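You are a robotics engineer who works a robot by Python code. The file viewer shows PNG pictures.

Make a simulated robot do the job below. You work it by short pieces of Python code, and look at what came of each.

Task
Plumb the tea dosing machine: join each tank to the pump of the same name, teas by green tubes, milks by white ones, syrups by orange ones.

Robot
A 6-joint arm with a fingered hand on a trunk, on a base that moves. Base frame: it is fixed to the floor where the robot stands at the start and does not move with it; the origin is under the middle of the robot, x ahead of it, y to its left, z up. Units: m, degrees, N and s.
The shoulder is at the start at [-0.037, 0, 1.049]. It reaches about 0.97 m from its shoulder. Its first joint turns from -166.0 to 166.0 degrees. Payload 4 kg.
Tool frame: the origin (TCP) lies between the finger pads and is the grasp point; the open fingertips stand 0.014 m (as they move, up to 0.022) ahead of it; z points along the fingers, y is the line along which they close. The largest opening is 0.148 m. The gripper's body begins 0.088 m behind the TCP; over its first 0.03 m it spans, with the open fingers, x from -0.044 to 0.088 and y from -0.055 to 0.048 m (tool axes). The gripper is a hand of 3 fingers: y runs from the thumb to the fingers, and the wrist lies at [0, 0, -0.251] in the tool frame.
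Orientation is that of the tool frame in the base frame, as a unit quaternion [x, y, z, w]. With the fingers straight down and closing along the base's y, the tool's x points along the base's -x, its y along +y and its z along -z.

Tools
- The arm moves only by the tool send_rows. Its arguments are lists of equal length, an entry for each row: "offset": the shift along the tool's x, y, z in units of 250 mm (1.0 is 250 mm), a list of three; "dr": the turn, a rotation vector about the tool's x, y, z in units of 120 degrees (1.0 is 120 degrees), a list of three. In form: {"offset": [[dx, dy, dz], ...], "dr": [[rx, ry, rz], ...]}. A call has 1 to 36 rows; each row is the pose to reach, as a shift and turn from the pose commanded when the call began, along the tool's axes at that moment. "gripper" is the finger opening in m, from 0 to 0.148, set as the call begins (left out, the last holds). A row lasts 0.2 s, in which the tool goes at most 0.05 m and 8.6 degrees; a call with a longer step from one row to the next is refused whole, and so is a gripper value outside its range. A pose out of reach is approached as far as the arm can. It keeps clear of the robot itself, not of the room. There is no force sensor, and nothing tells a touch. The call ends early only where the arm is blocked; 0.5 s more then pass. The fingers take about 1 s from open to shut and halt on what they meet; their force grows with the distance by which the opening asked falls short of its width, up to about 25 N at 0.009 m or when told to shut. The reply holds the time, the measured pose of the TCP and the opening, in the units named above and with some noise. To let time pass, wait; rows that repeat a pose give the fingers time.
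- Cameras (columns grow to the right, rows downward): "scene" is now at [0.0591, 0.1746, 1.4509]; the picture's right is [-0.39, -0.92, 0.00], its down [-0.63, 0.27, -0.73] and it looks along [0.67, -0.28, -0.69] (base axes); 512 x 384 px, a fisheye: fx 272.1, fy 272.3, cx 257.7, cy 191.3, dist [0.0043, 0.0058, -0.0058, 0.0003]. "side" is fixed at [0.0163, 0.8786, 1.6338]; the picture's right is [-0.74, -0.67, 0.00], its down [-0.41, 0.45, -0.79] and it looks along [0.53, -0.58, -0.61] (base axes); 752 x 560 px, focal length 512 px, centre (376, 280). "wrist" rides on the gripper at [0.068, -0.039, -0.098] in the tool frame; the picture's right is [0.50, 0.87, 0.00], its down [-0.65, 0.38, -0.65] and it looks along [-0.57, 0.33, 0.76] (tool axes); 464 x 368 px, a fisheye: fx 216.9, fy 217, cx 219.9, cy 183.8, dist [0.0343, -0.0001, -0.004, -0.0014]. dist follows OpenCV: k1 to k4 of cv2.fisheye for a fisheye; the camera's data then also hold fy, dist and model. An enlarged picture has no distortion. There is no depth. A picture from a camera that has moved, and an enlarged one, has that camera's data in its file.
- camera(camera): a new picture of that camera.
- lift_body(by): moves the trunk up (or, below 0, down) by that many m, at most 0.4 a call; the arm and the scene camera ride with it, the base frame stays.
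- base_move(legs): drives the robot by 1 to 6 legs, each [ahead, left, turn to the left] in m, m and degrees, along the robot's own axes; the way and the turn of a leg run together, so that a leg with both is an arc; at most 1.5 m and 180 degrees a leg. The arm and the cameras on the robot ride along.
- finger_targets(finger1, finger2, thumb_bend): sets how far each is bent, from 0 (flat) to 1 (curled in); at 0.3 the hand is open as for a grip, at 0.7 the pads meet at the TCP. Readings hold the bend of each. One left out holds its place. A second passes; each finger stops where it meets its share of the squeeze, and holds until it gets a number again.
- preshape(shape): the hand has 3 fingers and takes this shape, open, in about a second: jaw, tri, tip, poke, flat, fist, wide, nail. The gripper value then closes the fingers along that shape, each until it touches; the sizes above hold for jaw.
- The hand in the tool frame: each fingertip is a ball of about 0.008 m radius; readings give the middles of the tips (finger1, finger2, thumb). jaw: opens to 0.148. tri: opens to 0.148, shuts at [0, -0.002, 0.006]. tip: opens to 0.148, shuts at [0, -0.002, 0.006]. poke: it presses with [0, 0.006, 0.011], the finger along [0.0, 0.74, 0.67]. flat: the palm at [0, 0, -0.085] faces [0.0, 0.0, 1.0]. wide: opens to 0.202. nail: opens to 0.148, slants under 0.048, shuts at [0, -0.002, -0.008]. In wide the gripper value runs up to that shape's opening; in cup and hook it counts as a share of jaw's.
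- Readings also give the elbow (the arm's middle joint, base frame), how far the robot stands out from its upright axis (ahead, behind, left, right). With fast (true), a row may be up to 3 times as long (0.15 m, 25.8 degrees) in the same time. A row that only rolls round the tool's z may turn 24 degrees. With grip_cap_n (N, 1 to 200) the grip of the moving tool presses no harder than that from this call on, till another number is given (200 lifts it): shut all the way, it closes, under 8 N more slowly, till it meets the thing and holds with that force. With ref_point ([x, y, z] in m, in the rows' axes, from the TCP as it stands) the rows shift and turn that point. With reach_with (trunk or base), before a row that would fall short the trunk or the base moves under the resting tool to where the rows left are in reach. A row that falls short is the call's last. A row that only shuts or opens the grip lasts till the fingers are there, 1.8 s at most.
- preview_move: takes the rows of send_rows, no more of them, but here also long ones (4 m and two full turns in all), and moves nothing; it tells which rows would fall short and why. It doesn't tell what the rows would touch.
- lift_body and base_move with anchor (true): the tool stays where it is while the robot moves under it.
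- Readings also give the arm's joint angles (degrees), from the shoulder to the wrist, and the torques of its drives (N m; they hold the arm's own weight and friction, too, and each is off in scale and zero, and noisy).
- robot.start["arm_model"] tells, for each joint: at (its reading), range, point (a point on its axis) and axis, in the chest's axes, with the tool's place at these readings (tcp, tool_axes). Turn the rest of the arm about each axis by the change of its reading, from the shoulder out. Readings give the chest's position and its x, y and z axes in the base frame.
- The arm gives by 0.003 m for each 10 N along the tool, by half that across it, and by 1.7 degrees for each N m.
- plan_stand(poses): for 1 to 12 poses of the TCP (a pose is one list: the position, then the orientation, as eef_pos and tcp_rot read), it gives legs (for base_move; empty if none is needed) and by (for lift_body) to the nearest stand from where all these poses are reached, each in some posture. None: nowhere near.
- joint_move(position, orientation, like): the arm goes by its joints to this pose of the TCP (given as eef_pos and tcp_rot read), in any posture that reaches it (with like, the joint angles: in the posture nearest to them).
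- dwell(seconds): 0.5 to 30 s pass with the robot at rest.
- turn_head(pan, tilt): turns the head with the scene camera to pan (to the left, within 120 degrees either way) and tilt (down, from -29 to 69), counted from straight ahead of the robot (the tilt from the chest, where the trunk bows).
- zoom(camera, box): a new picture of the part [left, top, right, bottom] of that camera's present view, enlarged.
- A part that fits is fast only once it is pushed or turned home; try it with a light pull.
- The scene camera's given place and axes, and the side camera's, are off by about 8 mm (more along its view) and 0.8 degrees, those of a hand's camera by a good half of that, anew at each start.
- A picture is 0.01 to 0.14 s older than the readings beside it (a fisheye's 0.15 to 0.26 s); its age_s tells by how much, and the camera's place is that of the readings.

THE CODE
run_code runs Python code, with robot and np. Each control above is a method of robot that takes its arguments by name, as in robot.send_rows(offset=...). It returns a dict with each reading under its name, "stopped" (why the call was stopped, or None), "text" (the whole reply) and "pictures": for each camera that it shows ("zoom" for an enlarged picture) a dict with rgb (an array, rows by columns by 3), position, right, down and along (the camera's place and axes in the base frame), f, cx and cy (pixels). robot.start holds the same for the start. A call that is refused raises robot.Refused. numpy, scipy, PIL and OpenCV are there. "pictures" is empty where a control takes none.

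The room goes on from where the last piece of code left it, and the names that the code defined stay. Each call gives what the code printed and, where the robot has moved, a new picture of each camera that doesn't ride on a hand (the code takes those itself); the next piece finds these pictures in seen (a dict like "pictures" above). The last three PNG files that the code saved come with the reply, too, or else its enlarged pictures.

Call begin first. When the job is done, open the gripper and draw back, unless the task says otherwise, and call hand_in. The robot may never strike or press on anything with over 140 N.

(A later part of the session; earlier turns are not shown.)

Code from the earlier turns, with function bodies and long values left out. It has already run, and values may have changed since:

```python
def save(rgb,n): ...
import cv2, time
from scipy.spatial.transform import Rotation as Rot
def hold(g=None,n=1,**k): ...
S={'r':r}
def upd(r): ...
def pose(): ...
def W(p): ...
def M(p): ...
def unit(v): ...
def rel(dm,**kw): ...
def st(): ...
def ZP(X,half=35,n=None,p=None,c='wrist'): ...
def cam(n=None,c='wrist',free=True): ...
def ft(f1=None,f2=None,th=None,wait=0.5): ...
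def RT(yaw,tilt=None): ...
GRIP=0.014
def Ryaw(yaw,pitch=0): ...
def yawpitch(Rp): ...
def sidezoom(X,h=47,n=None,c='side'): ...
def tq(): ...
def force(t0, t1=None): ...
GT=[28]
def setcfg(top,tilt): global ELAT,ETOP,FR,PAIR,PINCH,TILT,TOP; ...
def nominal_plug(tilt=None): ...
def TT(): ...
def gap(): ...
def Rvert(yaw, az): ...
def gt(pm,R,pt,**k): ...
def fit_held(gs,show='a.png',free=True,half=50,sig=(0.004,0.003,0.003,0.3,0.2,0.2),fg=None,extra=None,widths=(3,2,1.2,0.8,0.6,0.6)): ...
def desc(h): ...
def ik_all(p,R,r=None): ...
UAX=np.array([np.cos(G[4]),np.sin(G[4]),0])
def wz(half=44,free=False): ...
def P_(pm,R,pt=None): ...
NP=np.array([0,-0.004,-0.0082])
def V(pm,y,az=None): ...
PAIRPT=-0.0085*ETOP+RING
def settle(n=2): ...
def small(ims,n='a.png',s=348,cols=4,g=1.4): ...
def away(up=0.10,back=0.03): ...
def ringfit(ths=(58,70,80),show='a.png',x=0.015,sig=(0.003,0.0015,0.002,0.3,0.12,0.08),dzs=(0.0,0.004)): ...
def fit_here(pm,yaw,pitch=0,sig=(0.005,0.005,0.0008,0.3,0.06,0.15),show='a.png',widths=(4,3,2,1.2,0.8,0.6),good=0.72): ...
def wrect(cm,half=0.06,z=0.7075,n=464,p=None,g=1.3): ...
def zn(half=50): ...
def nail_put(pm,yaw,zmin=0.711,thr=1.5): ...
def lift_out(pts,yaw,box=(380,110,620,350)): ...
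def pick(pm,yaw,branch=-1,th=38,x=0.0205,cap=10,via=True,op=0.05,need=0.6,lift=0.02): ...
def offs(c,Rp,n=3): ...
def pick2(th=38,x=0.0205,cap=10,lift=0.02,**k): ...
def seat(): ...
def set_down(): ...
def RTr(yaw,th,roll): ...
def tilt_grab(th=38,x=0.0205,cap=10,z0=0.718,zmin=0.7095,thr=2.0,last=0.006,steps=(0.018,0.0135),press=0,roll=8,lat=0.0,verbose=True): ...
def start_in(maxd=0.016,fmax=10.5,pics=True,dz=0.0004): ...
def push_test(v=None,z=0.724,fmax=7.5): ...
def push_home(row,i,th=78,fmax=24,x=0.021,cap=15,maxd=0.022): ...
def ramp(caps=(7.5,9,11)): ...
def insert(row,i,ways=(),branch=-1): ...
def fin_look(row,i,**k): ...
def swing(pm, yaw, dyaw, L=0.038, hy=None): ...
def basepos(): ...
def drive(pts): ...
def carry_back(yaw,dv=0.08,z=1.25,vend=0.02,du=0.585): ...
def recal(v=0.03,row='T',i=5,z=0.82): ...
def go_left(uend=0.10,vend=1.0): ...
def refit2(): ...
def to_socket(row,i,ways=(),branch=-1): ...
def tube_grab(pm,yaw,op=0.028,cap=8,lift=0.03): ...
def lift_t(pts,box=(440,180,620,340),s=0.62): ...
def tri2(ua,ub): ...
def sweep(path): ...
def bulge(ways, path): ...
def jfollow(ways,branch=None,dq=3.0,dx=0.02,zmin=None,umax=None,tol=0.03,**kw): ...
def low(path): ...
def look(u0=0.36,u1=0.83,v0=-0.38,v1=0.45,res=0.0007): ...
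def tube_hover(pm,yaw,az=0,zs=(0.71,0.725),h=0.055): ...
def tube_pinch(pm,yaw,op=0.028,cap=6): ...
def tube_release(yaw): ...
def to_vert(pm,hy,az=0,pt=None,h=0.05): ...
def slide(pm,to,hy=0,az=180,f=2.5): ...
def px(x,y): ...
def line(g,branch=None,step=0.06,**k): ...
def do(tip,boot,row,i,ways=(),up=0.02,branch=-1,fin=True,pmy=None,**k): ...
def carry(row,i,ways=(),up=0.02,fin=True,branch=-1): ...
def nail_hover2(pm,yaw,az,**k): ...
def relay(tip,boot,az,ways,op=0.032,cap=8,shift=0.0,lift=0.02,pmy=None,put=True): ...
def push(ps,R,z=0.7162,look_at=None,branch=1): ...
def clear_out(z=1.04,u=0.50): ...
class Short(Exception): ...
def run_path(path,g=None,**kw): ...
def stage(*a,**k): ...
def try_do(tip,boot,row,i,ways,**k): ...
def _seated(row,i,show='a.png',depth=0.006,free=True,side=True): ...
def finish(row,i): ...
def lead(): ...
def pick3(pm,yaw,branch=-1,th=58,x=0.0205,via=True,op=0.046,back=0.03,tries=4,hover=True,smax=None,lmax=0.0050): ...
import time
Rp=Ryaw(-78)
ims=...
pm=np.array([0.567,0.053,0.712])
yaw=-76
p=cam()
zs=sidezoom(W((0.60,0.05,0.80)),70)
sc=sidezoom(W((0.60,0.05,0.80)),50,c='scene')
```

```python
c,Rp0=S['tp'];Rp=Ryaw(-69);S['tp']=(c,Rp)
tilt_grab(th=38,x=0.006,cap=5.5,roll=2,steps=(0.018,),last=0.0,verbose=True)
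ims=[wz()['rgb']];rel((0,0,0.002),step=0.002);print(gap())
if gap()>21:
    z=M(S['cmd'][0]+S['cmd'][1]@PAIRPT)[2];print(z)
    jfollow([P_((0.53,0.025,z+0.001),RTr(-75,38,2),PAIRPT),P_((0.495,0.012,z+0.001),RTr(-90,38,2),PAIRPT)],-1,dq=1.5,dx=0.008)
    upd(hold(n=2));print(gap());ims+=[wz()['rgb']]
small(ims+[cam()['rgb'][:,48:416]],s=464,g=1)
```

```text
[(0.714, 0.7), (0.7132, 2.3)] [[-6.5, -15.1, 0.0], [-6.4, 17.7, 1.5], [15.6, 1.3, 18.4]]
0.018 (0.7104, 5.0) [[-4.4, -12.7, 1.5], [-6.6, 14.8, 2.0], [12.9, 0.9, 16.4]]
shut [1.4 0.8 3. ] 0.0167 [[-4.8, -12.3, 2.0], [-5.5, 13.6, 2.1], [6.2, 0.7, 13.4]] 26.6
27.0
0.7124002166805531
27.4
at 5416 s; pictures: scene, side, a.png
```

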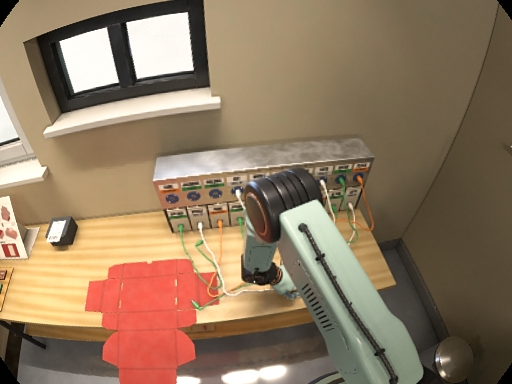

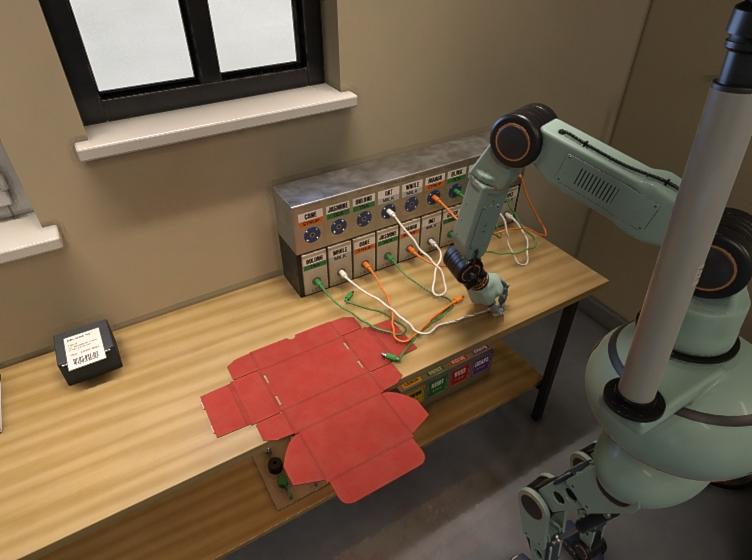

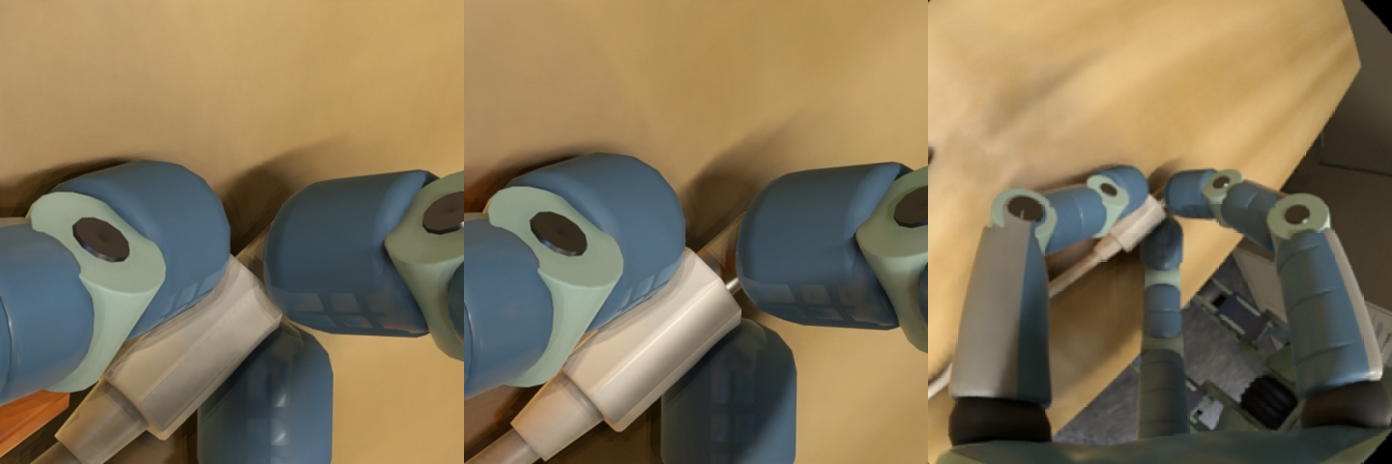

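```python
upd(hold(0.022,n=3));ims=[wz()['rgb']]
gt((0.495,0.020,0.7150),RTr(-92,48,2),PAIRPT,step=0.003,astep=2.5);ims+=[wz()['rgb']]
gt((0.496,0.028,0.7165),RTr(-94,58,2),PAIRPT,step=0.003,astep=2.5);settle(1);ims+=[wz()['rgb']]
fit_here((0.495,0.023,0.712),-95,show=None)
small(ims+S['ims'],s=348,g=1)
```

```text
plug [0.4991 0.0361 0.7132] [-106.8    1.8] {'x': [-6.4, 3.2, 0.0, 6.6, -6.7, -9.9], 'inl': 94, 'n': 115, 'mad': 0.084}
at 5420 s; pictures: scene, side, a.png
```

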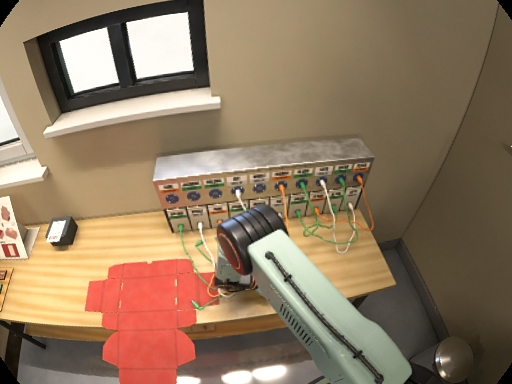

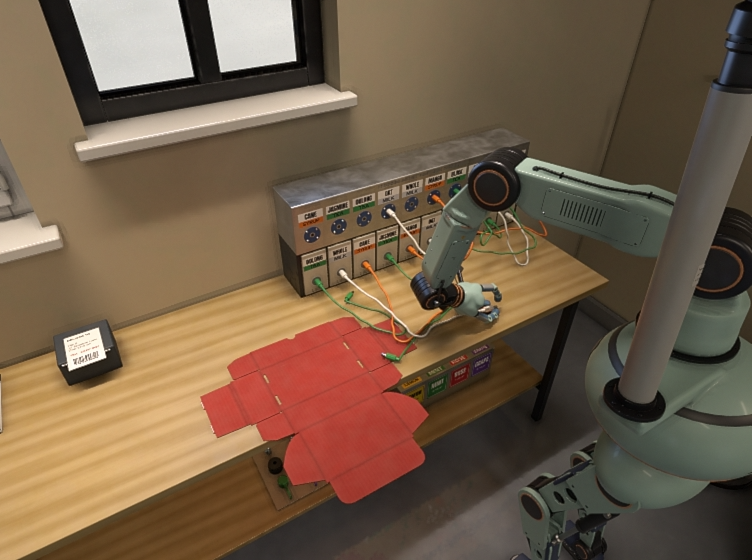

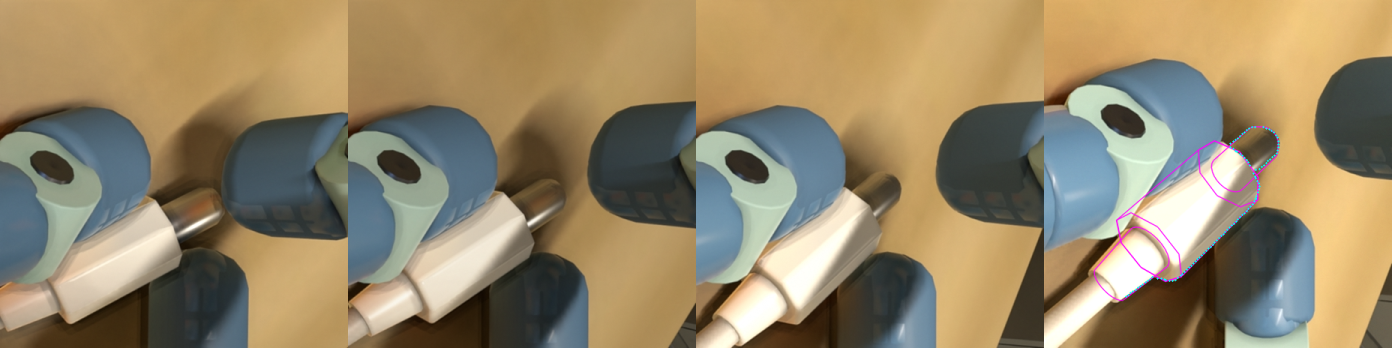

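```python
ims=[];pmh=np.array([0.496,0.028,0.716]);yh=-96
for k in range(4):
    c,Rp=S['tp'];cm=M(c);x=(cm-pmh)@M(Rp[:,0]);print('x',round(x*1000,1),pmh)
    if x>0.018: break
    pmh=pmh+[-0.004,min(0.009,0.0205-x),0]
    gt(pmh,RTr(yh,58,2),PAIRPT,step=0.003,astep=2.5);settle(1)
    fit_here(M(c-GRIP*Rp[:,0])+[-0.004,0.004,0],yawpitch(Rp)[0],show=None);ims+=S['ims']
c,Rp=S['tp'];print('x',(M(c)-pmh)@M(Rp[:,0]))
small(ims,s=348,g=1)
```

```text
x 5.3 [0.496 0.028 0.716]
plug [0.496  0.0448 0.7133] [-108.8    1.5] {'x': [-4.8, -0.4, 0.1, -9.2, -1.3, -2.0], 'inl': 100, 'n': 114, 'mad': 0.078}
x 5.2 [0.492 0.037 0.716]
plug [0.4922 0.0541 0.7136] [-110.     2.2] {'x': [-5.1, -1.6, 0.3, 5.5, -2.2, -1.1], 'inl': 102, 'n': 114, 'mad': 0.055}
x 4.8 [0.488 0.046 0.716]
plug [0.4876 0.0632 0.7136] [-109.6    2.2] {'x': [-4.5, -2.3, -0.0, -1.4, -2.2, 0.3], 'inl': 110, 'n': 117, 'mad': 0.06}
x 5.0 [0.484 0.055 0.716]
plug [0.4829 0.0703 0.7136] [-110.2    2.6] {'x': [-2.7, -1.7, -0.0, -14.3, -2.5, -0.9], 'inl': 94, 'n': 115, 'mad': 0.073}
x 0.007003121635739317
at 5426 s; pictures: scene, side, a.png
```

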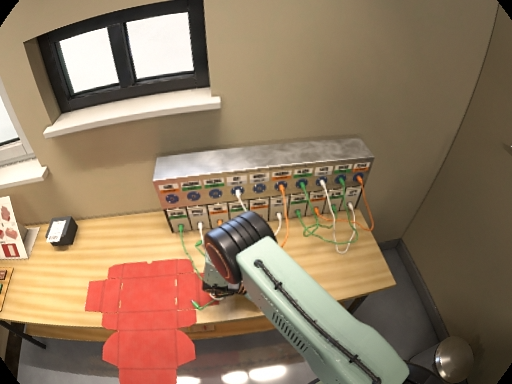

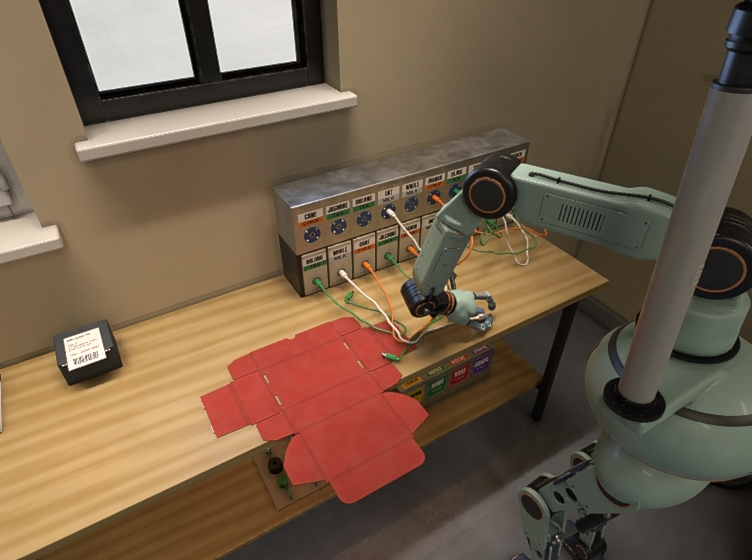

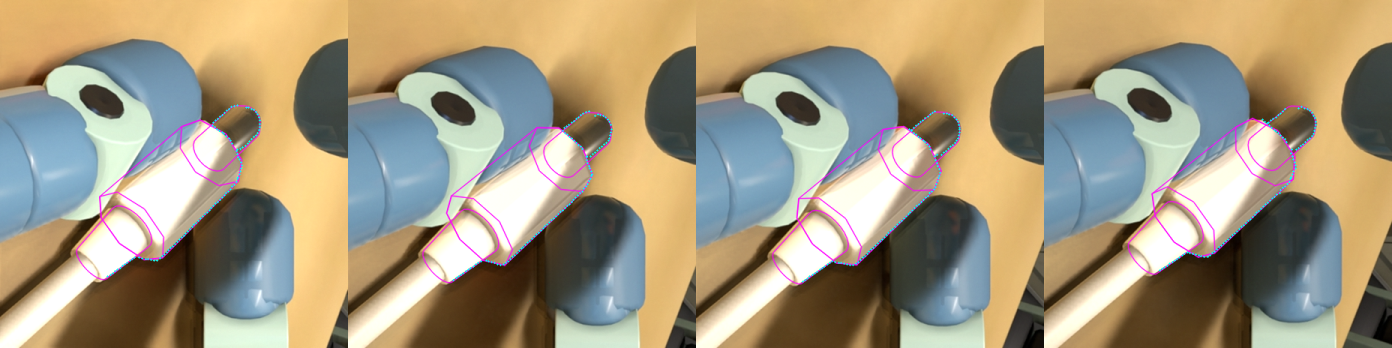

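```python
ims=[]
for k in range(4):
    c,Rp=S['tp'];cm=M(c);x=(cm-pmh)@M(Rp[:,0]);print('x',round(x*1000,1),pmh)
    if x>0.0185: break
    gt(pmh+[-0.005,-0.001,0],RTr(yh,58,2),PAIRPT,step=0.003,astep=2.5)
    gt(pmh+[-0.001,0,0],RTr(yh,58,2),PAIRPT,step=0.004,astep=2.5)
    pmh=pmh+[0.0015,min(0.008,0.0205-x),0]
    gt(pmh,RTr(yh,58,2),PAIRPT,step=0.008,astep=2.5);settle(1)
    fit_here(M(c-GRIP*Rp[:,0])+[0,0.003,0],yawpitch(Rp)[0],show=None);ims+=S['ims']
c,Rp=S['tp'];print('x',(M(c)-pmh)@M(Rp[:,0]))
small(ims,s=348,g=1)
```

```text
x 7.0 [0.48  0.064 0.716]
plug [0.4819 0.0737 0.7142] [-108.2    2.9] {'x': [-0.0, -1.1, 0.6, 0.5, -2.9, 2.0], 'inl': 107, 'n': 118, 'mad': 0.054}
x 12.2 [0.4815 0.072  0.716 ]
plug [0.4812 0.0759 0.7147] [-109.4    2.4] {'x': [1.0, -0.4, 0.6, 0.8, -2.4, -1.2], 'inl': 88, 'n': 109, 'mad': 0.072}
x 18.4 [0.483 0.08  0.716]
plug [0.4828 0.0765 0.7153] [-108.5    2.5] {'x': [1.7, 2.3, 0.6, -0.7, -2.5, 0.9], 'inl': 82, 'n': 106, 'mad': 0.056}
x 19.8 [0.4845 0.0821 0.716 ]
x 0.019758392842580758
at 5434 s; pictures: scene, side, a.png
```

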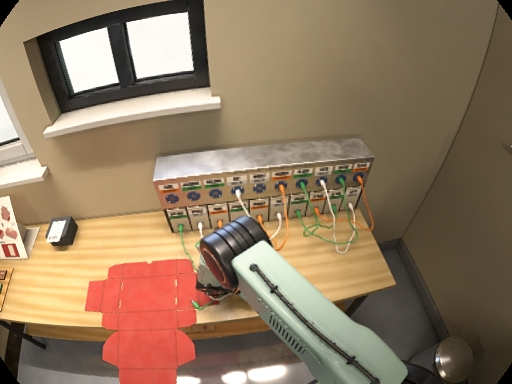

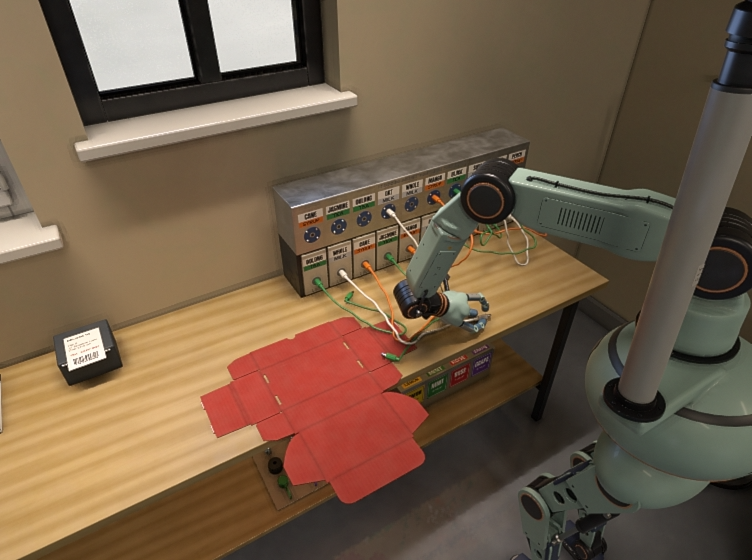

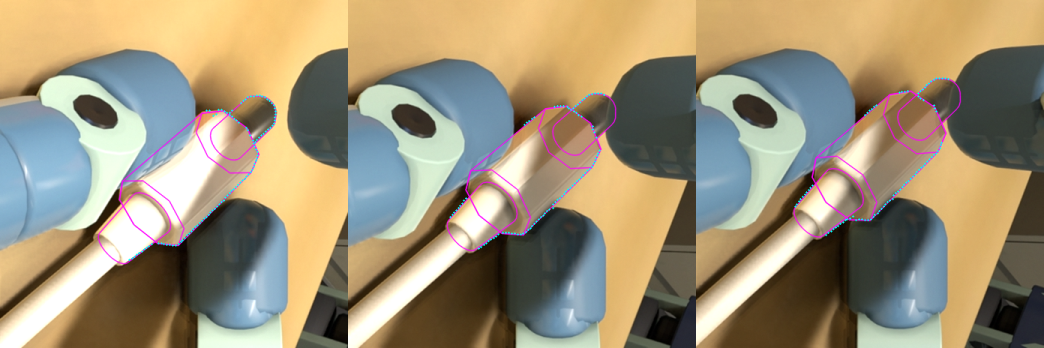

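```python
def low_grab(pm,yh,th=58,x=0.0205,cap=5.5,thr=2.0,zmin=0.7095,lift=0.013):
    c,Rp=S['tp'];R=RTr(yh,th,2);pm=np.array(pm,float);GT[0]=th;S['h']=(PAIRPT+x*nominal_plug(th)[1][:,0],nominal_plug(th)[1])
    pm[2]=0.7175;upd(hold(n=1,grip_cap_n=cap));gt(pm,R,PAIRPT,step=0.003,astep=2);upd(hold(n=3));t0=S['t0']=tq();log=[]
    for z in np.arange(0.7168,zmin-1e-5,-0.0008):
        pm[2]=z;gt(pm,R,PAIRPT);upd(hold(n=1));F=force(t0);log.append((round(float(z),4),round(float(F[2]),1)))
        if F[2]>thr: break
    print(log);upd(hold(0.018,n=2));upd(hold(n=1))
    for k in range(4):
        if force(t0)[2]>thr+1.5 or pm[2]<zmin-0.004: break
        pm[2]-=0.0007;gt(pm,R,PAIRPT);upd(hold(n=1))
    upd(hold(0.0,n=2));upd(hold(n=1));print('shut',force(t0).round(1),S['r']['width'],offs(c,Rp,2).tolist(),gap())
    rel((0,0,0.01),step=0.002);rel((0,0,lift-0.01),step=0.005)
    ringfit(ths=(th+2,th+12),x=x-0.003,dzs=(0.002,0.0045),show=None);S['pims']=list(S['ims']);small(S['pims'],s=464,g=1)
    ok=gap()>22 and S['info']['inl']>45 and seat()<0.0047;print('held',ok,gap(),'seat',round(seat()*1000,1),'lead',round(lead()*1000,1));return ok
ok=low_grab((0.4845,0.0826,0.716),-102)
```

```text
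[(0.7168, 0.0), (0.716, -0.0), (0.7152, 0.1), (0.7144, 0.2), (0.7136, 1.4), (0.7128, 2.9)]
shut [ 0.8 -0.2  3.6] 0.0164 [[-18.3, -13.8, -0.9], [-22.2, 12.8, -2.4], [-15.2, -0.4, 12.2]] 26.9
eff tilt 71.7 side -10.0 tip [ 0.4  7.4 42.3] fingers [[-23.5, -12.8, 0.6], [-28.4, 11.8, 0.9], [-22.9, 0.1, 15.5]] {'x': [5.0, -1.6, -1.1, 6.2, 11.0, -10.7], 'inl': 34, 'n': 62, 'mad': 0.106} 0.0162
held False 25.1 seat 0.7 lead 3.0
at 5451 s; pictures: scene, side, a.png
```

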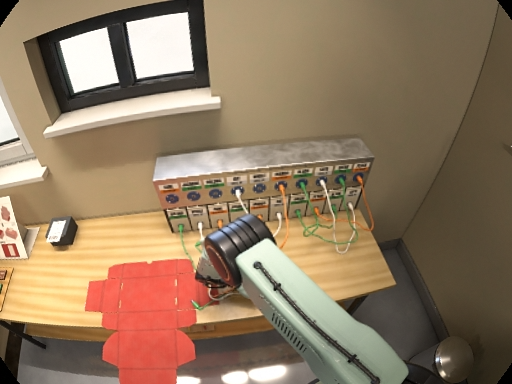

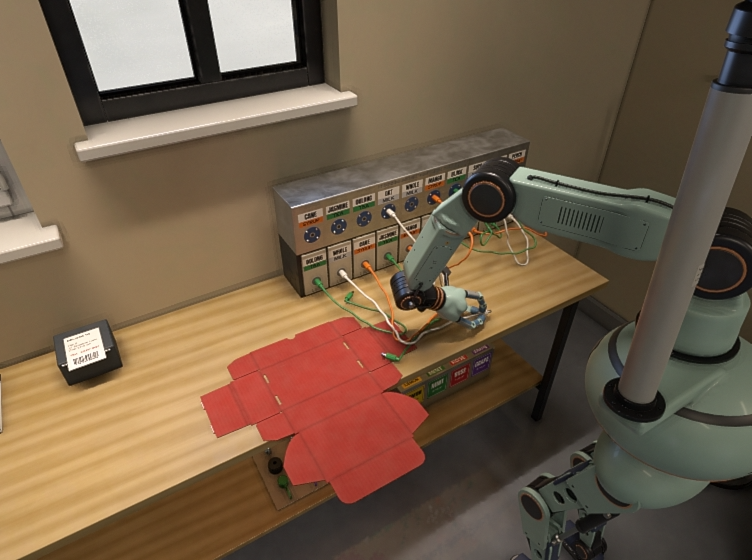

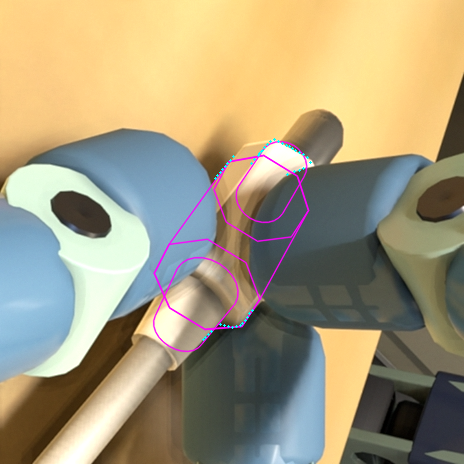

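```python
def gridfit(ths=(52,60,68),sides=(-8,0,8),xs=(0.0215,0.025),dzs=(0.001,),rolls=(0,22)):
    upd(hold(n=2));gs=[];mid=TT()[PAIR].mean(0)
    for t in ths:
        for sd in sides:
            for rl in rolls:
                Rn=nominal_plug(t)[1]@Rot.from_euler('zx',[sd,0],degrees=True).as_matrix()@Rot.from_euler('x',rl,degrees=True).as_matrix();a=Rn[:,0];up=nominal_plug(t)[1][:,2]
                for x in xs:
                    for dz in dzs: gs.append((mid+x*a-dz*up,Rn))
    def ex(ct,Rt):
        a=Rt[:,0];l=unit(np.cross(np.cross(a,ELAT),a));return [(mid-ct)@l/0.0006]
    h=fit_held(gs,None,half=42,sig=(0.002,0.0015,0.0015,0.3,0.08,0.06),extra=ex);S['h']=h;print(desc(h),S['info'],S['r']['width'],'seat',seat(),'lead',lead());return h
t0=time.time();gridfit();print(time.time()-t0);small(S['ims'],s=464,g=1)
```

```text
eff tilt 55.7 side -2.7 tip [10.5  7.4 36.9] fingers [[-23.4, -12.9, 1.1], [-25.1, 12.1, 1.5], [-17.2, -0.0, 14.6]] {'x': [2.6, 0.9, -1.3, 21.4, 6.0, 2.5], 'inl': 73, 'n': 94, 'mad': 0.14} 0.0162 seat 0.0012633768409382013 lead 0.00703274164283835
26.261948108673096
at 5451 s; pictures: scene, side, a.png
```

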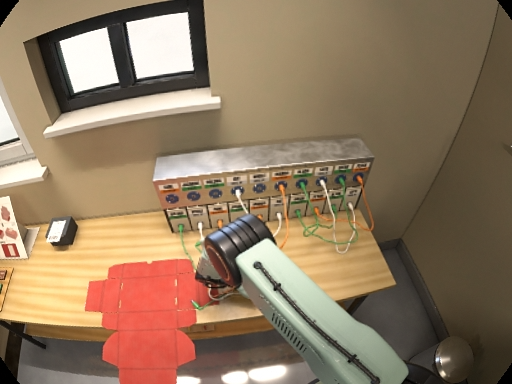

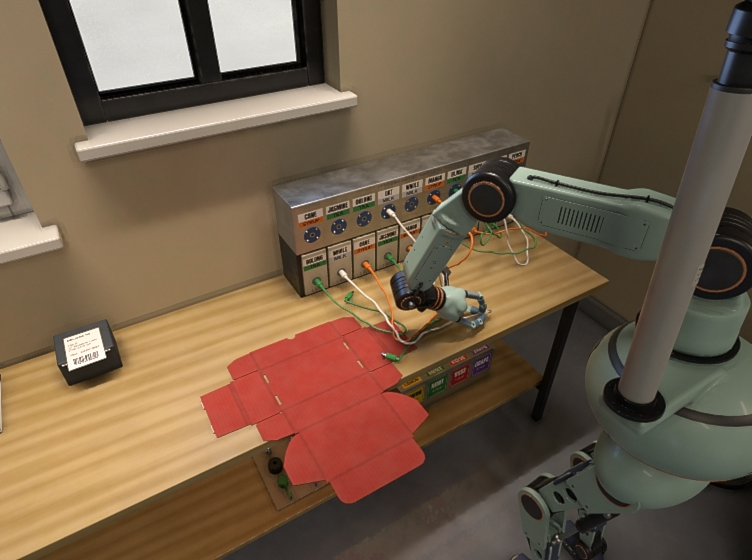

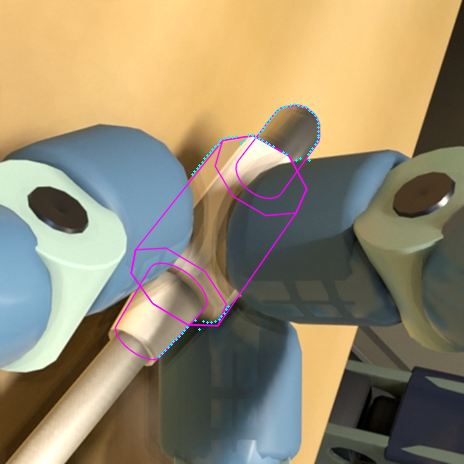

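```python
def track(pmh,yh,xt=0.0185,n=4,th=58,side=(-1,0),tol=0.0012):
    ims=[];pmh=np.array(pmh,float);sd=np.array([*side,0.])
    for k in range(n):
        c,Rp=S['tp'];a=M(Rp[:,0]);a[2]=0;x=(M(c)-pmh)@a;print('x',round(x*1000,1),pmh)
        if abs(x-xt)<tol: break
        gt(pmh+0.005*sd,RTr(yh,th,2),PAIRPT,step=0.003,astep=2.5);gt(pmh+0.001*sd,RTr(yh,th,2),PAIRPT,step=0.004,astep=2.5)
        pmh=pmh-0.0005*sd-a*np.clip(xt-x,-0.008,0.008)
        gt(pmh,RTr(yh,th,2),PAIRPT,step=0.008,astep=2.5);settle(1)
        fit_here(M(c-GRIP*Rp[:,0])*[1,1,0]+[0,0,0.7135],yawpitch(Rp)[0],show=None);ims+=S['ims']
    if ims: small(ims,s=348,g=1)
    return pmh
pmh=np.array([0.4845,0.0826,0.7150]);gt(pmh,RTr(-102,58,2),PAIRPT,step=0.003);upd(hold(0.022,n=3));pmh[2]=0.716;gt(pmh,RTr(-102,58,2),PAIRPT);settle(1)
fit_here((0.482,0.074,0.7135),-106,show=None);im0=S['ims']
pmh=track(pmh,-102)
```

```text
plug [0.4849 0.0748 0.7143] [-106.5    2.7] {'x': [-1.6, 2.6, 0.8, -0.5, -2.7, -0.5], 'inl': 120, 'n': 126, 'mad': 0.051}
x 21.3 [0.4845 0.0826 0.716 ]
plug [0.4842 0.0761 0.7144] [-107.8    2.8] {'x': [-1.0, -1.0, 0.9, -1.3, -2.7, -1.3], 'inl': 121, 'n': 136, 'mad': 0.06}
x 17.7 [0.4842 0.0799 0.716 ]
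at 5456 s; pictures: scene, side, a.png
```

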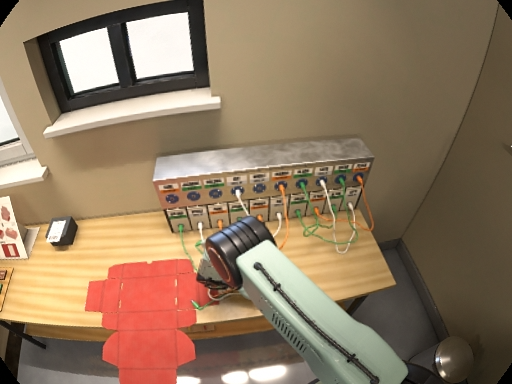

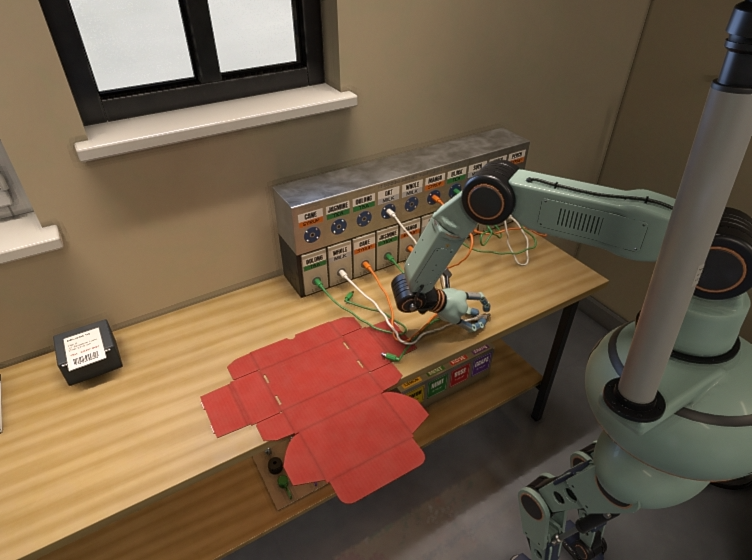

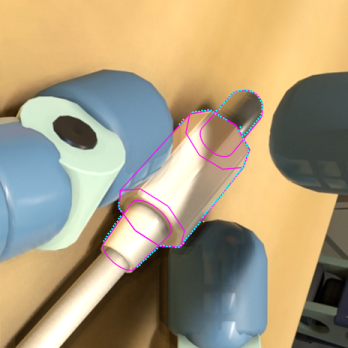

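```python
ok=low_grab(pmh,-104,th=60)
if S['info']['inl']<55: gridfit(sides=(-4,4),xs=(0.021,0.024));small(S['ims'],s=464,g=1)
```

```text
[(0.7168, -0.4), (0.716, -0.4), (0.7152, -0.3), (0.7144, -0.1), (0.7136, 1.2), (0.7128, 3.4)]
shut [-0.2 -0.6  2.7] 0.0163 [[-16.2, -13.6, 0.4], [-19.4, 13.0, -0.4], [-12.6, 0.6, 15.0]] 26.9
eff tilt 57.8 side -0.8 tip [ 7.9  4.5 34.8] fingers [[-18.3, -12.8, 1.1], [-20.1, 12.5, 1.0], [-13.5, -0.5, 17.0]] {'x': [-1.2, 0.1, 1.3, 1.0, -4.2, -0.8], 'inl': 72, 'n': 98, 'mad': 0.07} 0.0155
held True 25.3 seat 1.1 lead 5.7
at 5473 s; pictures: scene, side, a.png
```

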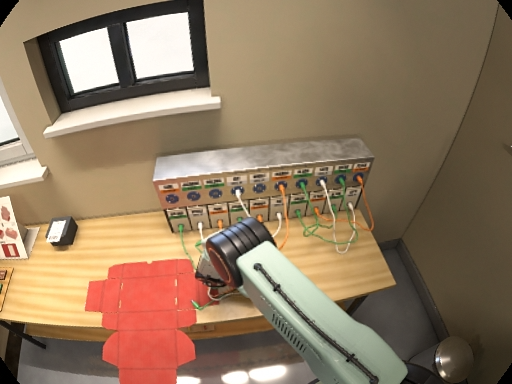

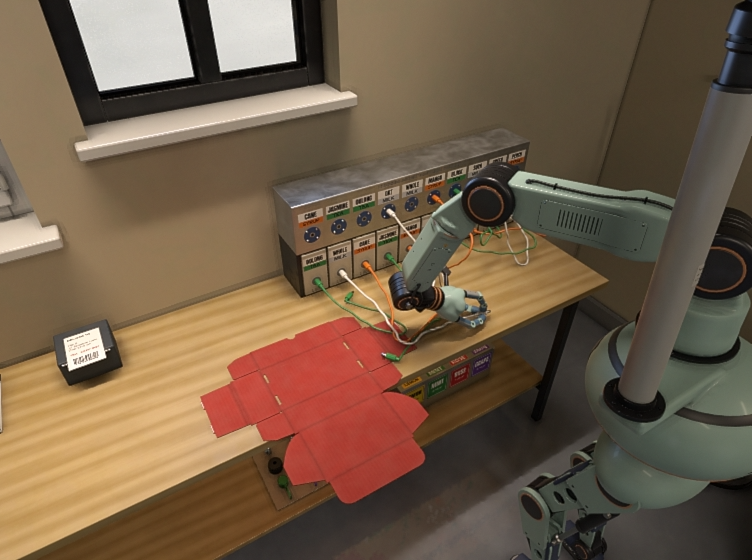

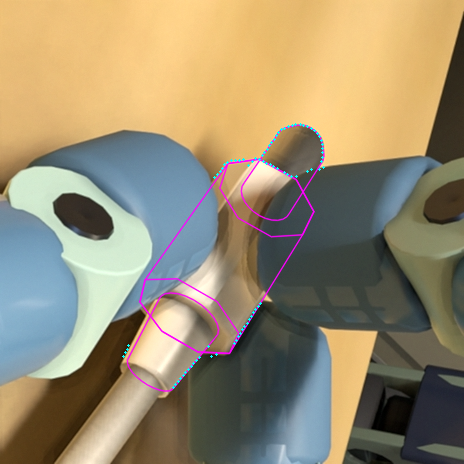

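```python
ok=ramp();print('lead',lead(),'seat',seat());S['pims']+=S['ims']
if ok and seat()<0.0026:
    print(carry('P',4,[(0.485,0.085,0.77,-95),(0.485,0.13,0.81,-60),(0.52,0.17,0.86,-25),(0.56,0.16,0.93,-10),(0.65,0.10,0.935,0),(0.715,0.091,0.91,0)],fin=False))
```

```text
refit eff tilt 60.1 side -2.0 tip [ 6.9  4.2 34.6] fingers [[-19.5, -12.4, 1.7], [-19.1, 12.0, 0.5], [-17.3, -0.2, 15.0]] 52 75 0.086 24.4
ramped True seat 1.1
lead 0.002044239768159777 seat 0.0011088226515499843
t 5490.6 M [0.7466 0.0886 0.9172] q [-7.3, 48.7, 0.0, 106.3, 7.7, -40.2, 56.2] w 0.0 err [-0.5  -0.81  1.51] [-0.08 -0.02  0.09]
refit eff tilt 62.5 side 0.7 tip [ 4.7  2.6 34.5] fingers [[-13.8, -6.1, 6.2], [-15.4, 5.6, 6.0], [-10.8, -0.1, 14.6]] 15 60 0.516 11.8
eff tilt 71.8 side -1.2 tip [ 6.2  4.9 40.9] fingers [[-21.2, -5.9, 1.3], [-23.0, 5.7, 0.8], [-19.8, 0.1, 10.0]] {'x': [0.1, -0.1, -1.0, 7.6, -0.2, -1.2], 'inl': 18, 'n': 57, 'mad': 0.111} 0.0
sockets ['P4'] off [0.1 0.1 0.1] res 0.0
refit eff tilt 72.2 side 2.3 tip [ 7.   2.7 41.4] fingers [[-21.9, -6.0, 1.6], [-23.1, 5.7, 1.1], [-20.3, -0.1, 10.3]] 8 66 0.193 11.8
eff tilt 54.1 side 2.1 tip [20.  10.8 33.5] fingers [[-22.2, -5.6, -4.5], [-23.5, 6.1, -4.5], [-17.9, 0.2, 3.4]] {'x': [1.1, 0.1, 3.8, 7.2, 4.3, 1.8], 'inl': 18, 'n': 90, 'mad': 0.326} 0.0
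sockets ['P4'] off [0.4 0.5 0.4] res 0.0
tipoff [-13.2   1.2  16.1]
stop before socket
False
at 5494 s; pictures: scene, side, a.png, c.png
```

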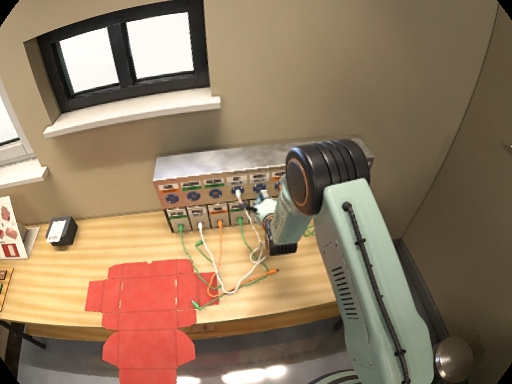

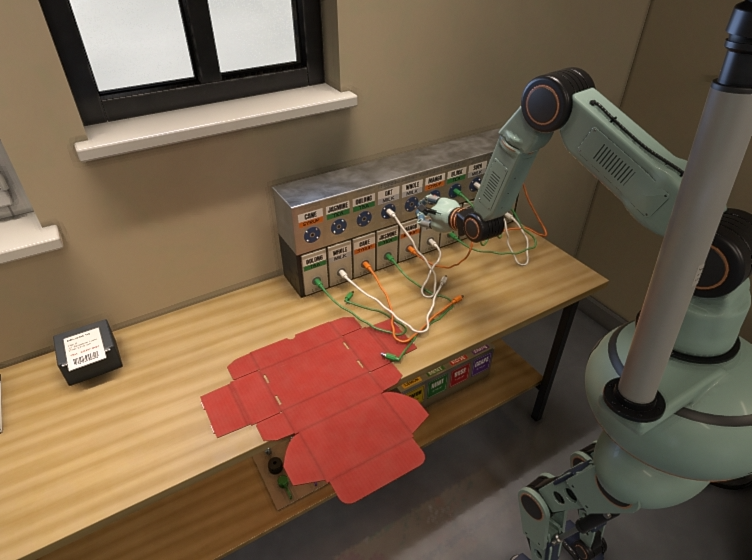

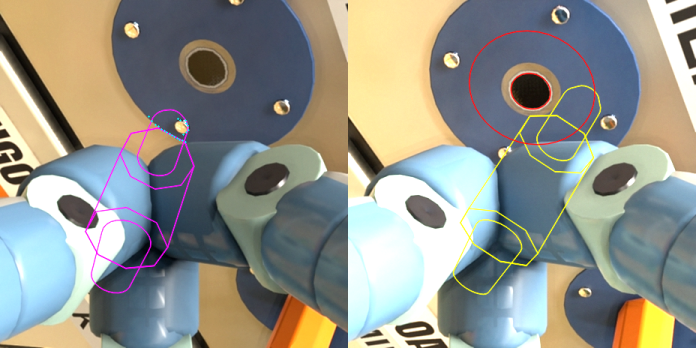

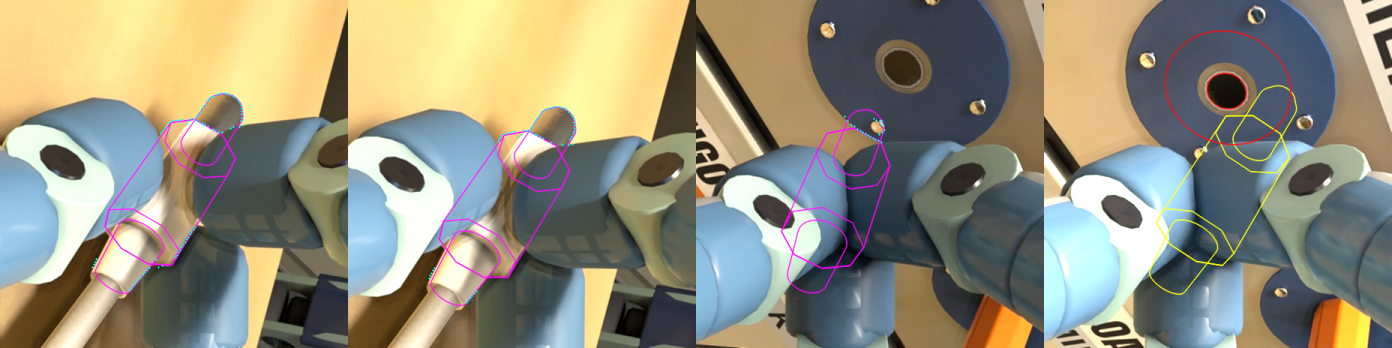

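```python
rel(-UAX*0.03+[0,0,0.01],step=0.01);upd(hold(0.04,n=2));away(0.10,0.07);look(0.42,0.82,-0.06,0.46,res=0.0005)
zs=sidezoom(W((0.63,0.15,0.76)),75);save(zs['rgb'],'b.png')
```

```text
at 5504 s; pictures: scene, side, a.png, b.png
```

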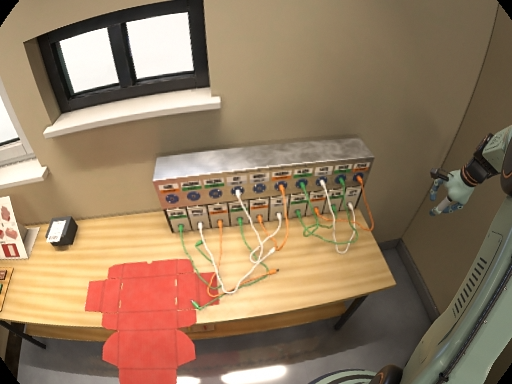

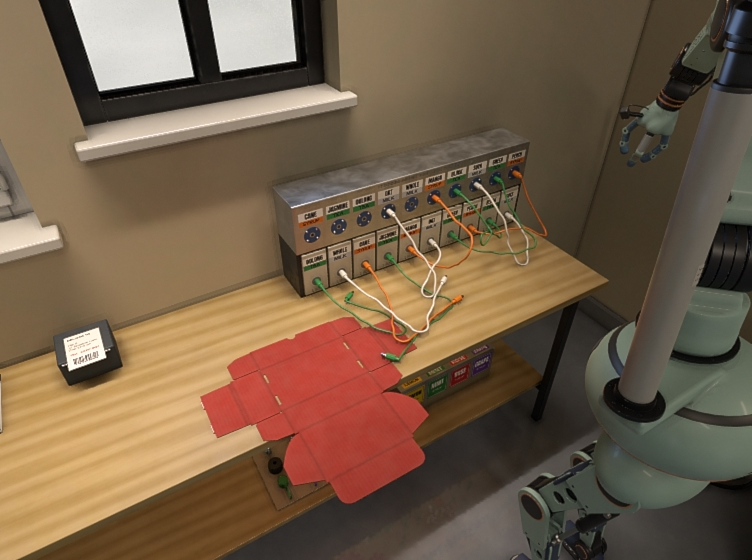

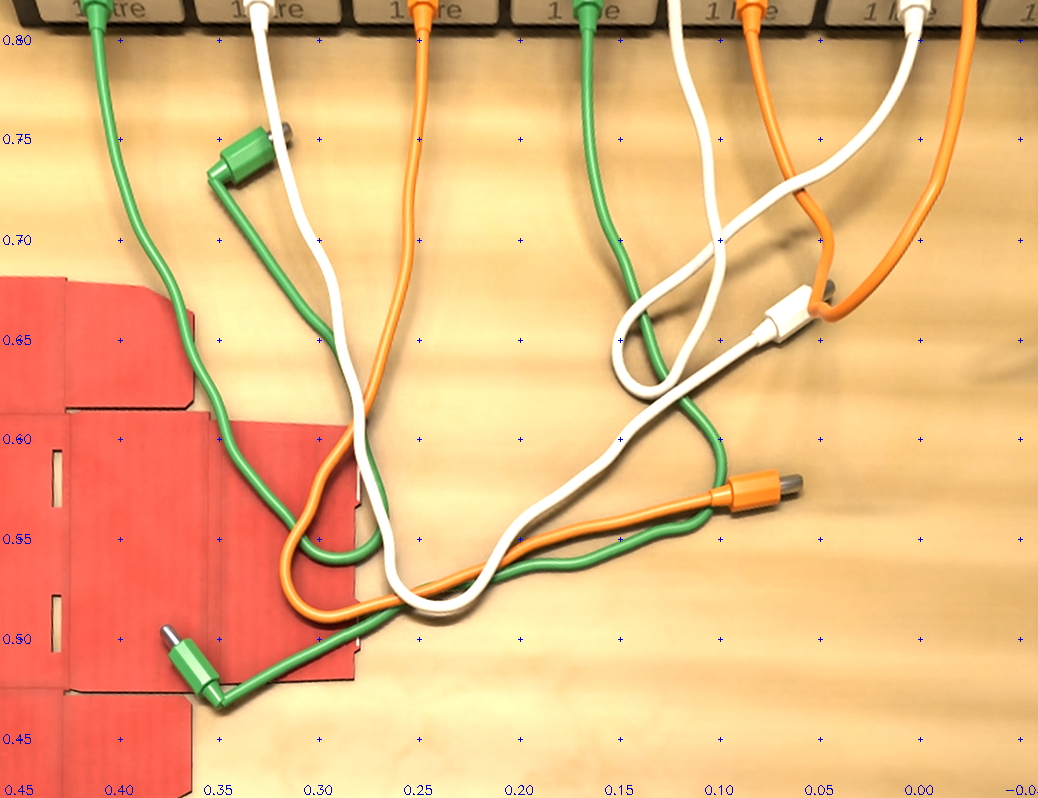

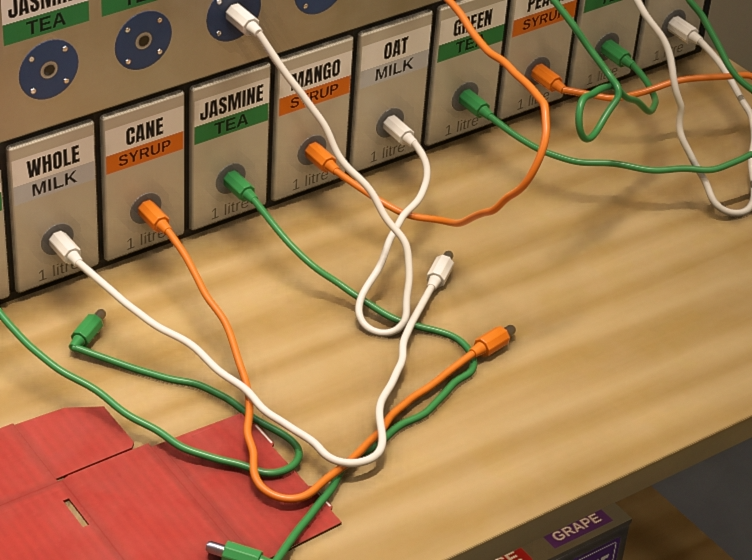

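```python
cal=[]
for b in (0.62,0.64,0.655,0.67,0.685):
    ft(f1=b,wait=0);Ts=[]
    for k in range(4): upd(hold(n=1));Ts.append(TT()[TOP])
    T=np.mean(Ts,0);cal.append((b,T@ETOP,T[2]));print(b,S['r']['bend'],(T@ETOP*1000).round(1),(T[2]*1000).round(1),np.std(Ts,0).round(4))
cal=np.array(cal);BT=np.polyfit(cal[:,1],cal[:,0],1);print(BT)
upd(hold(0.04,n=2));print(S['r']['shape'])
```

```text
0.62 [0.62, 0.59, 0.6] 23.3 6.5 [0. 0. 0.]
0.64 [0.64, 0.59, 0.6] 20.2 6.3 [0. 0. 0.]
0.655 [0.65, 0.59, 0.6] 17.2 5.9 [0. 0. 0.]
0.67 [0.67, 0.59, 0.6] 14.6 6.3 [0. 0. 0.]
0.685 [0.68, 0.59, 0.6] 11.2 6.0 [0. 0. 0.]
[-5.3772  0.747 ]
jaw
at 5515 s; pictures: scene, side
```

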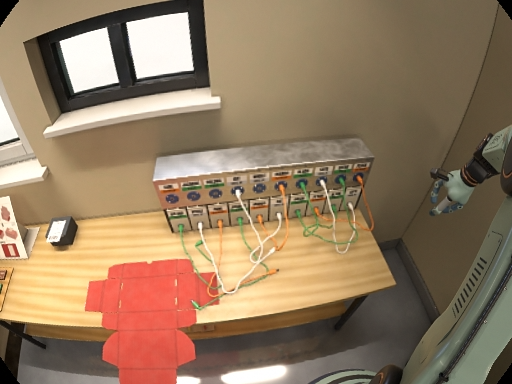

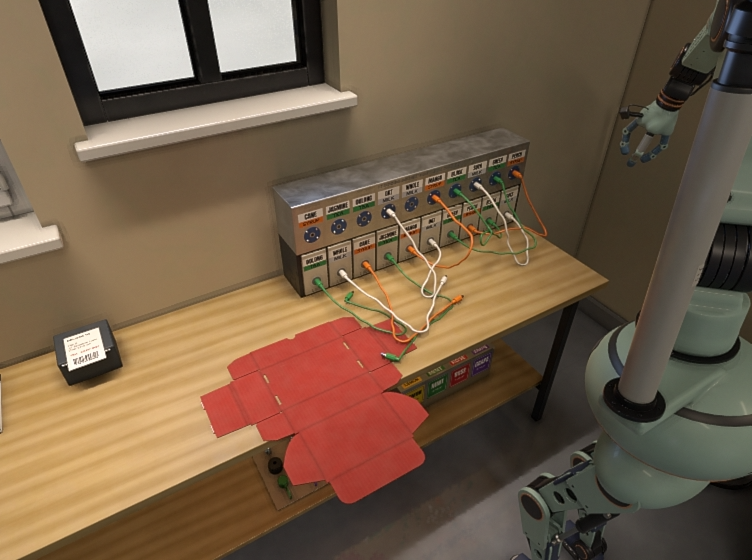

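```python
def iks(g,b=None): return [np.round(s_).astype(int).tolist() for s_ in ik_all(*g) if not b or np.sign(s_[5])==b]
for q in [((0.685,0.323,0.71),33),((0.685,0.323,0.77),33),((0.62,0.41,0.75),60),((0.59,0.44,0.72),70)]:
    for az in (0,180): print(q,az,iks(V(q[0],q[1],az),1))
for q in [(0.645,0.475,0.713,60),(0.645,0.475,0.713,0),(0.645,0.475,0.713,-30),(0.77,0.403,0.904,0),(0.77,0.247,0.904,0)]:
    print(q,iks(P_(q[:3],RT(q[3],59),PAIRPT),-1),iks(P_(q[:3],RT(q[3],78),PAIRPT),-1))
```

```text
((0.685, 0.323, 0.71), 33) 0 []
((0.685, 0.323, 0.71), 33) 180 []
((0.685, 0.323, 0.77), 33) 0 [[-25, 83, 0, 30, -2, 62, 83]]
((0.685, 0.323, 0.77), 33) 180 [[-26, 82, 0, 32, -2, 62, -96]]
((0.62, 0.41, 0.75), 60) 0 [[-34, 82, 0, 36, -3, 58, 65]]
((0.62, 0.41, 0.75), 60) 180 [[-34, 81, 0, 39, -3, 56, -114]]
((0.59, 0.44, 0.72), 70) 0 [[-37, 86, 0, 35, -4, 56, 59]]
((0.59, 0.44, 0.72), 70) 180 [[-38, 84, 0, 38, -4, 54, -120]]
(0.645, 0.475, 0.713, 60) [[-28, 81, 0, 71, -44, -39, 77]] [[-26, 91, 0, 65, -39, -61, 71]]
(0.645, 0.475, 0.713, 0) [[-49, 86, 0, 59, 71, -46, 23]] [[-51, 97, 0, 49, 59, -63, 32]]
(0.645, 0.475, 0.713, -30) [] []
(0.77, 0.403, 0.904, 0) [[-37, 64, 0, 68, 74, -34, 7]] [[-39, 70, 0, 70, 50, -54, 31]]
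(0.77, 0.247, 0.904, 0) [[-24, 54, 0, 91, 41, -34, 35]] [[-25, 62, 0, 93, 29, -60, 48]]
at 5515 s; pictures: none, as the robot has not moved
```

```python
drive([(0.092,0.075)])
for q in [((0.685,0.323,0.71),33),((0.59,0.44,0.72),70)]:
    for az in (0,180): print(q,az,iks(V(q[0],q[1],az),1))
tube_hover((0.68,0.322,0.7085),33,az=180,zs=(0.7085,0.725),h=0.06);st()
```

```text
base (array([0.0962, 0.0736]), -16.4)
((0.685, 0.323, 0.71), 33) 0 [[-22, 79, 0, 50, -3, 46, 80]]
((0.685, 0.323, 0.71), 33) 180 [[-22, 79, 0, 51, -3, 46, -99]]
((0.59, 0.44, 0.72), 70) 0 [[-35, 74, 0, 61, -4, 41, 58]]
((0.59, 0.44, 0.72), 70) 180 [[-36, 73, 0, 63, -4, 40, -121]]
t 5532.0 M [0.6767 0.3234 0.7596] q [-22.6, 70.0, 0.0, 59.6, -2.6, 45.7, -98.9] w 0.0397 err [-0.67 -1.17 -0.42] [ 0.09 -0.03  0.08]
at 5532 s; pictures: scene, side, a.png
```

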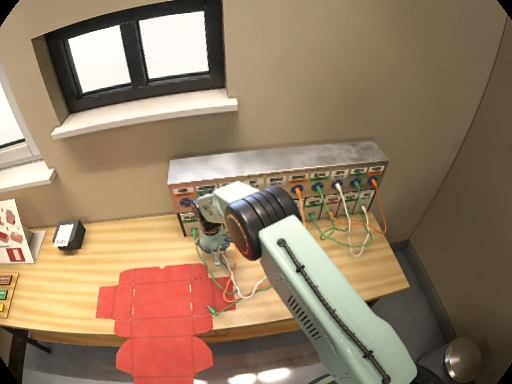

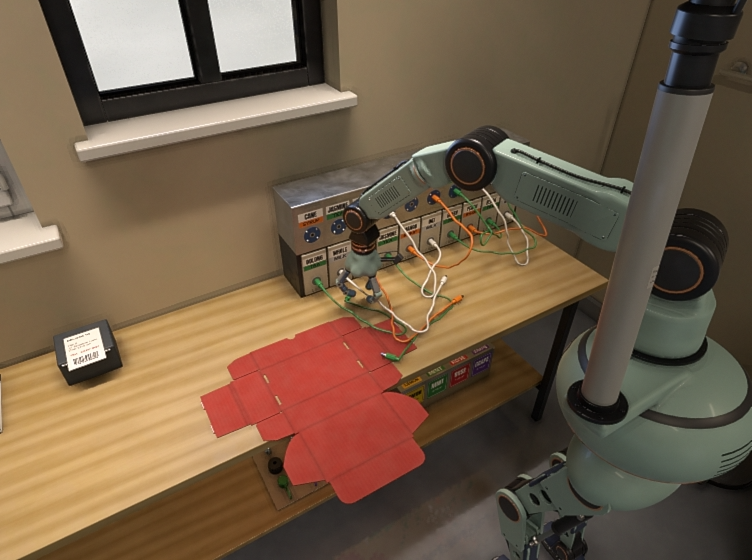

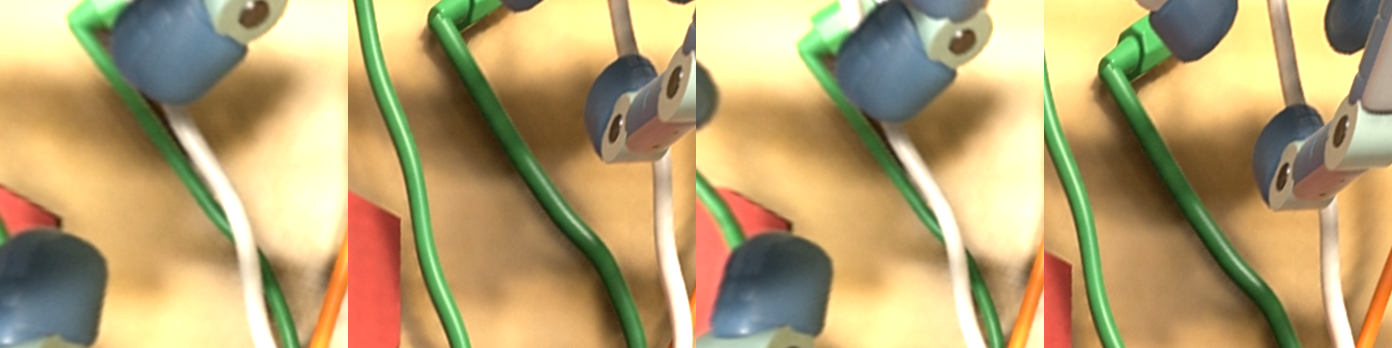

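```python
def tube_grab2(pm,yaw,off=(0,0),op=0.026,cap=6,lift=0.012,zmin=0.7098):
    pm=np.array([pm[0],pm[1],0.745]);R=Rvert(yaw,S['az']);o=np.array([*off,0.])
    upd(hold(op,n=1,grip_cap_n=cap));gt(pm+o+[0,0,0.015],R,NP,step=0.012,astep=6);pm[2]=0.7215;gt(pm+o,R,NP,step=0.006);gt(pm,R,NP,step=0.004);upd(hold(n=2));t0=tq();log=[];im0=ZP(pose()[0],56)['rgb']
    for z in [0.718]+list(np.arange(0.716,zmin-1e-5,-0.0008)):
        pm[2]=z;gt(pm,R,NP);upd(hold(n=1));F=force(t0);log.append((round(float(z),4),round(float(F[2]),1)))
        if F[2]>1.5: break
    upd(hold(0.0,n=1));upd(hold(n=2));w0=S['r']['width'];rel((0,0,lift),step=0.006);upd(hold(n=2));print(log[-2:],'width',w0,S['r']['width'])
    S['ims']=[im0,ZP(pose()[0],56)['rgb']];return S['r']['width']
w=tube_grab2((0.685,0.3215),33,off=(-0.004,0.016));zs=sidezoom(W((0.67,0.33,0.73)),40)
small(S['ims']+[zs['rgb'][48:512,144:608]],s=464,g=1.2)
```

```text
[(0.7144, 1.3), (0.7136, 1.8)] width 0.0014 0.0011
at 5545 s; pictures: scene, side, a.png
```

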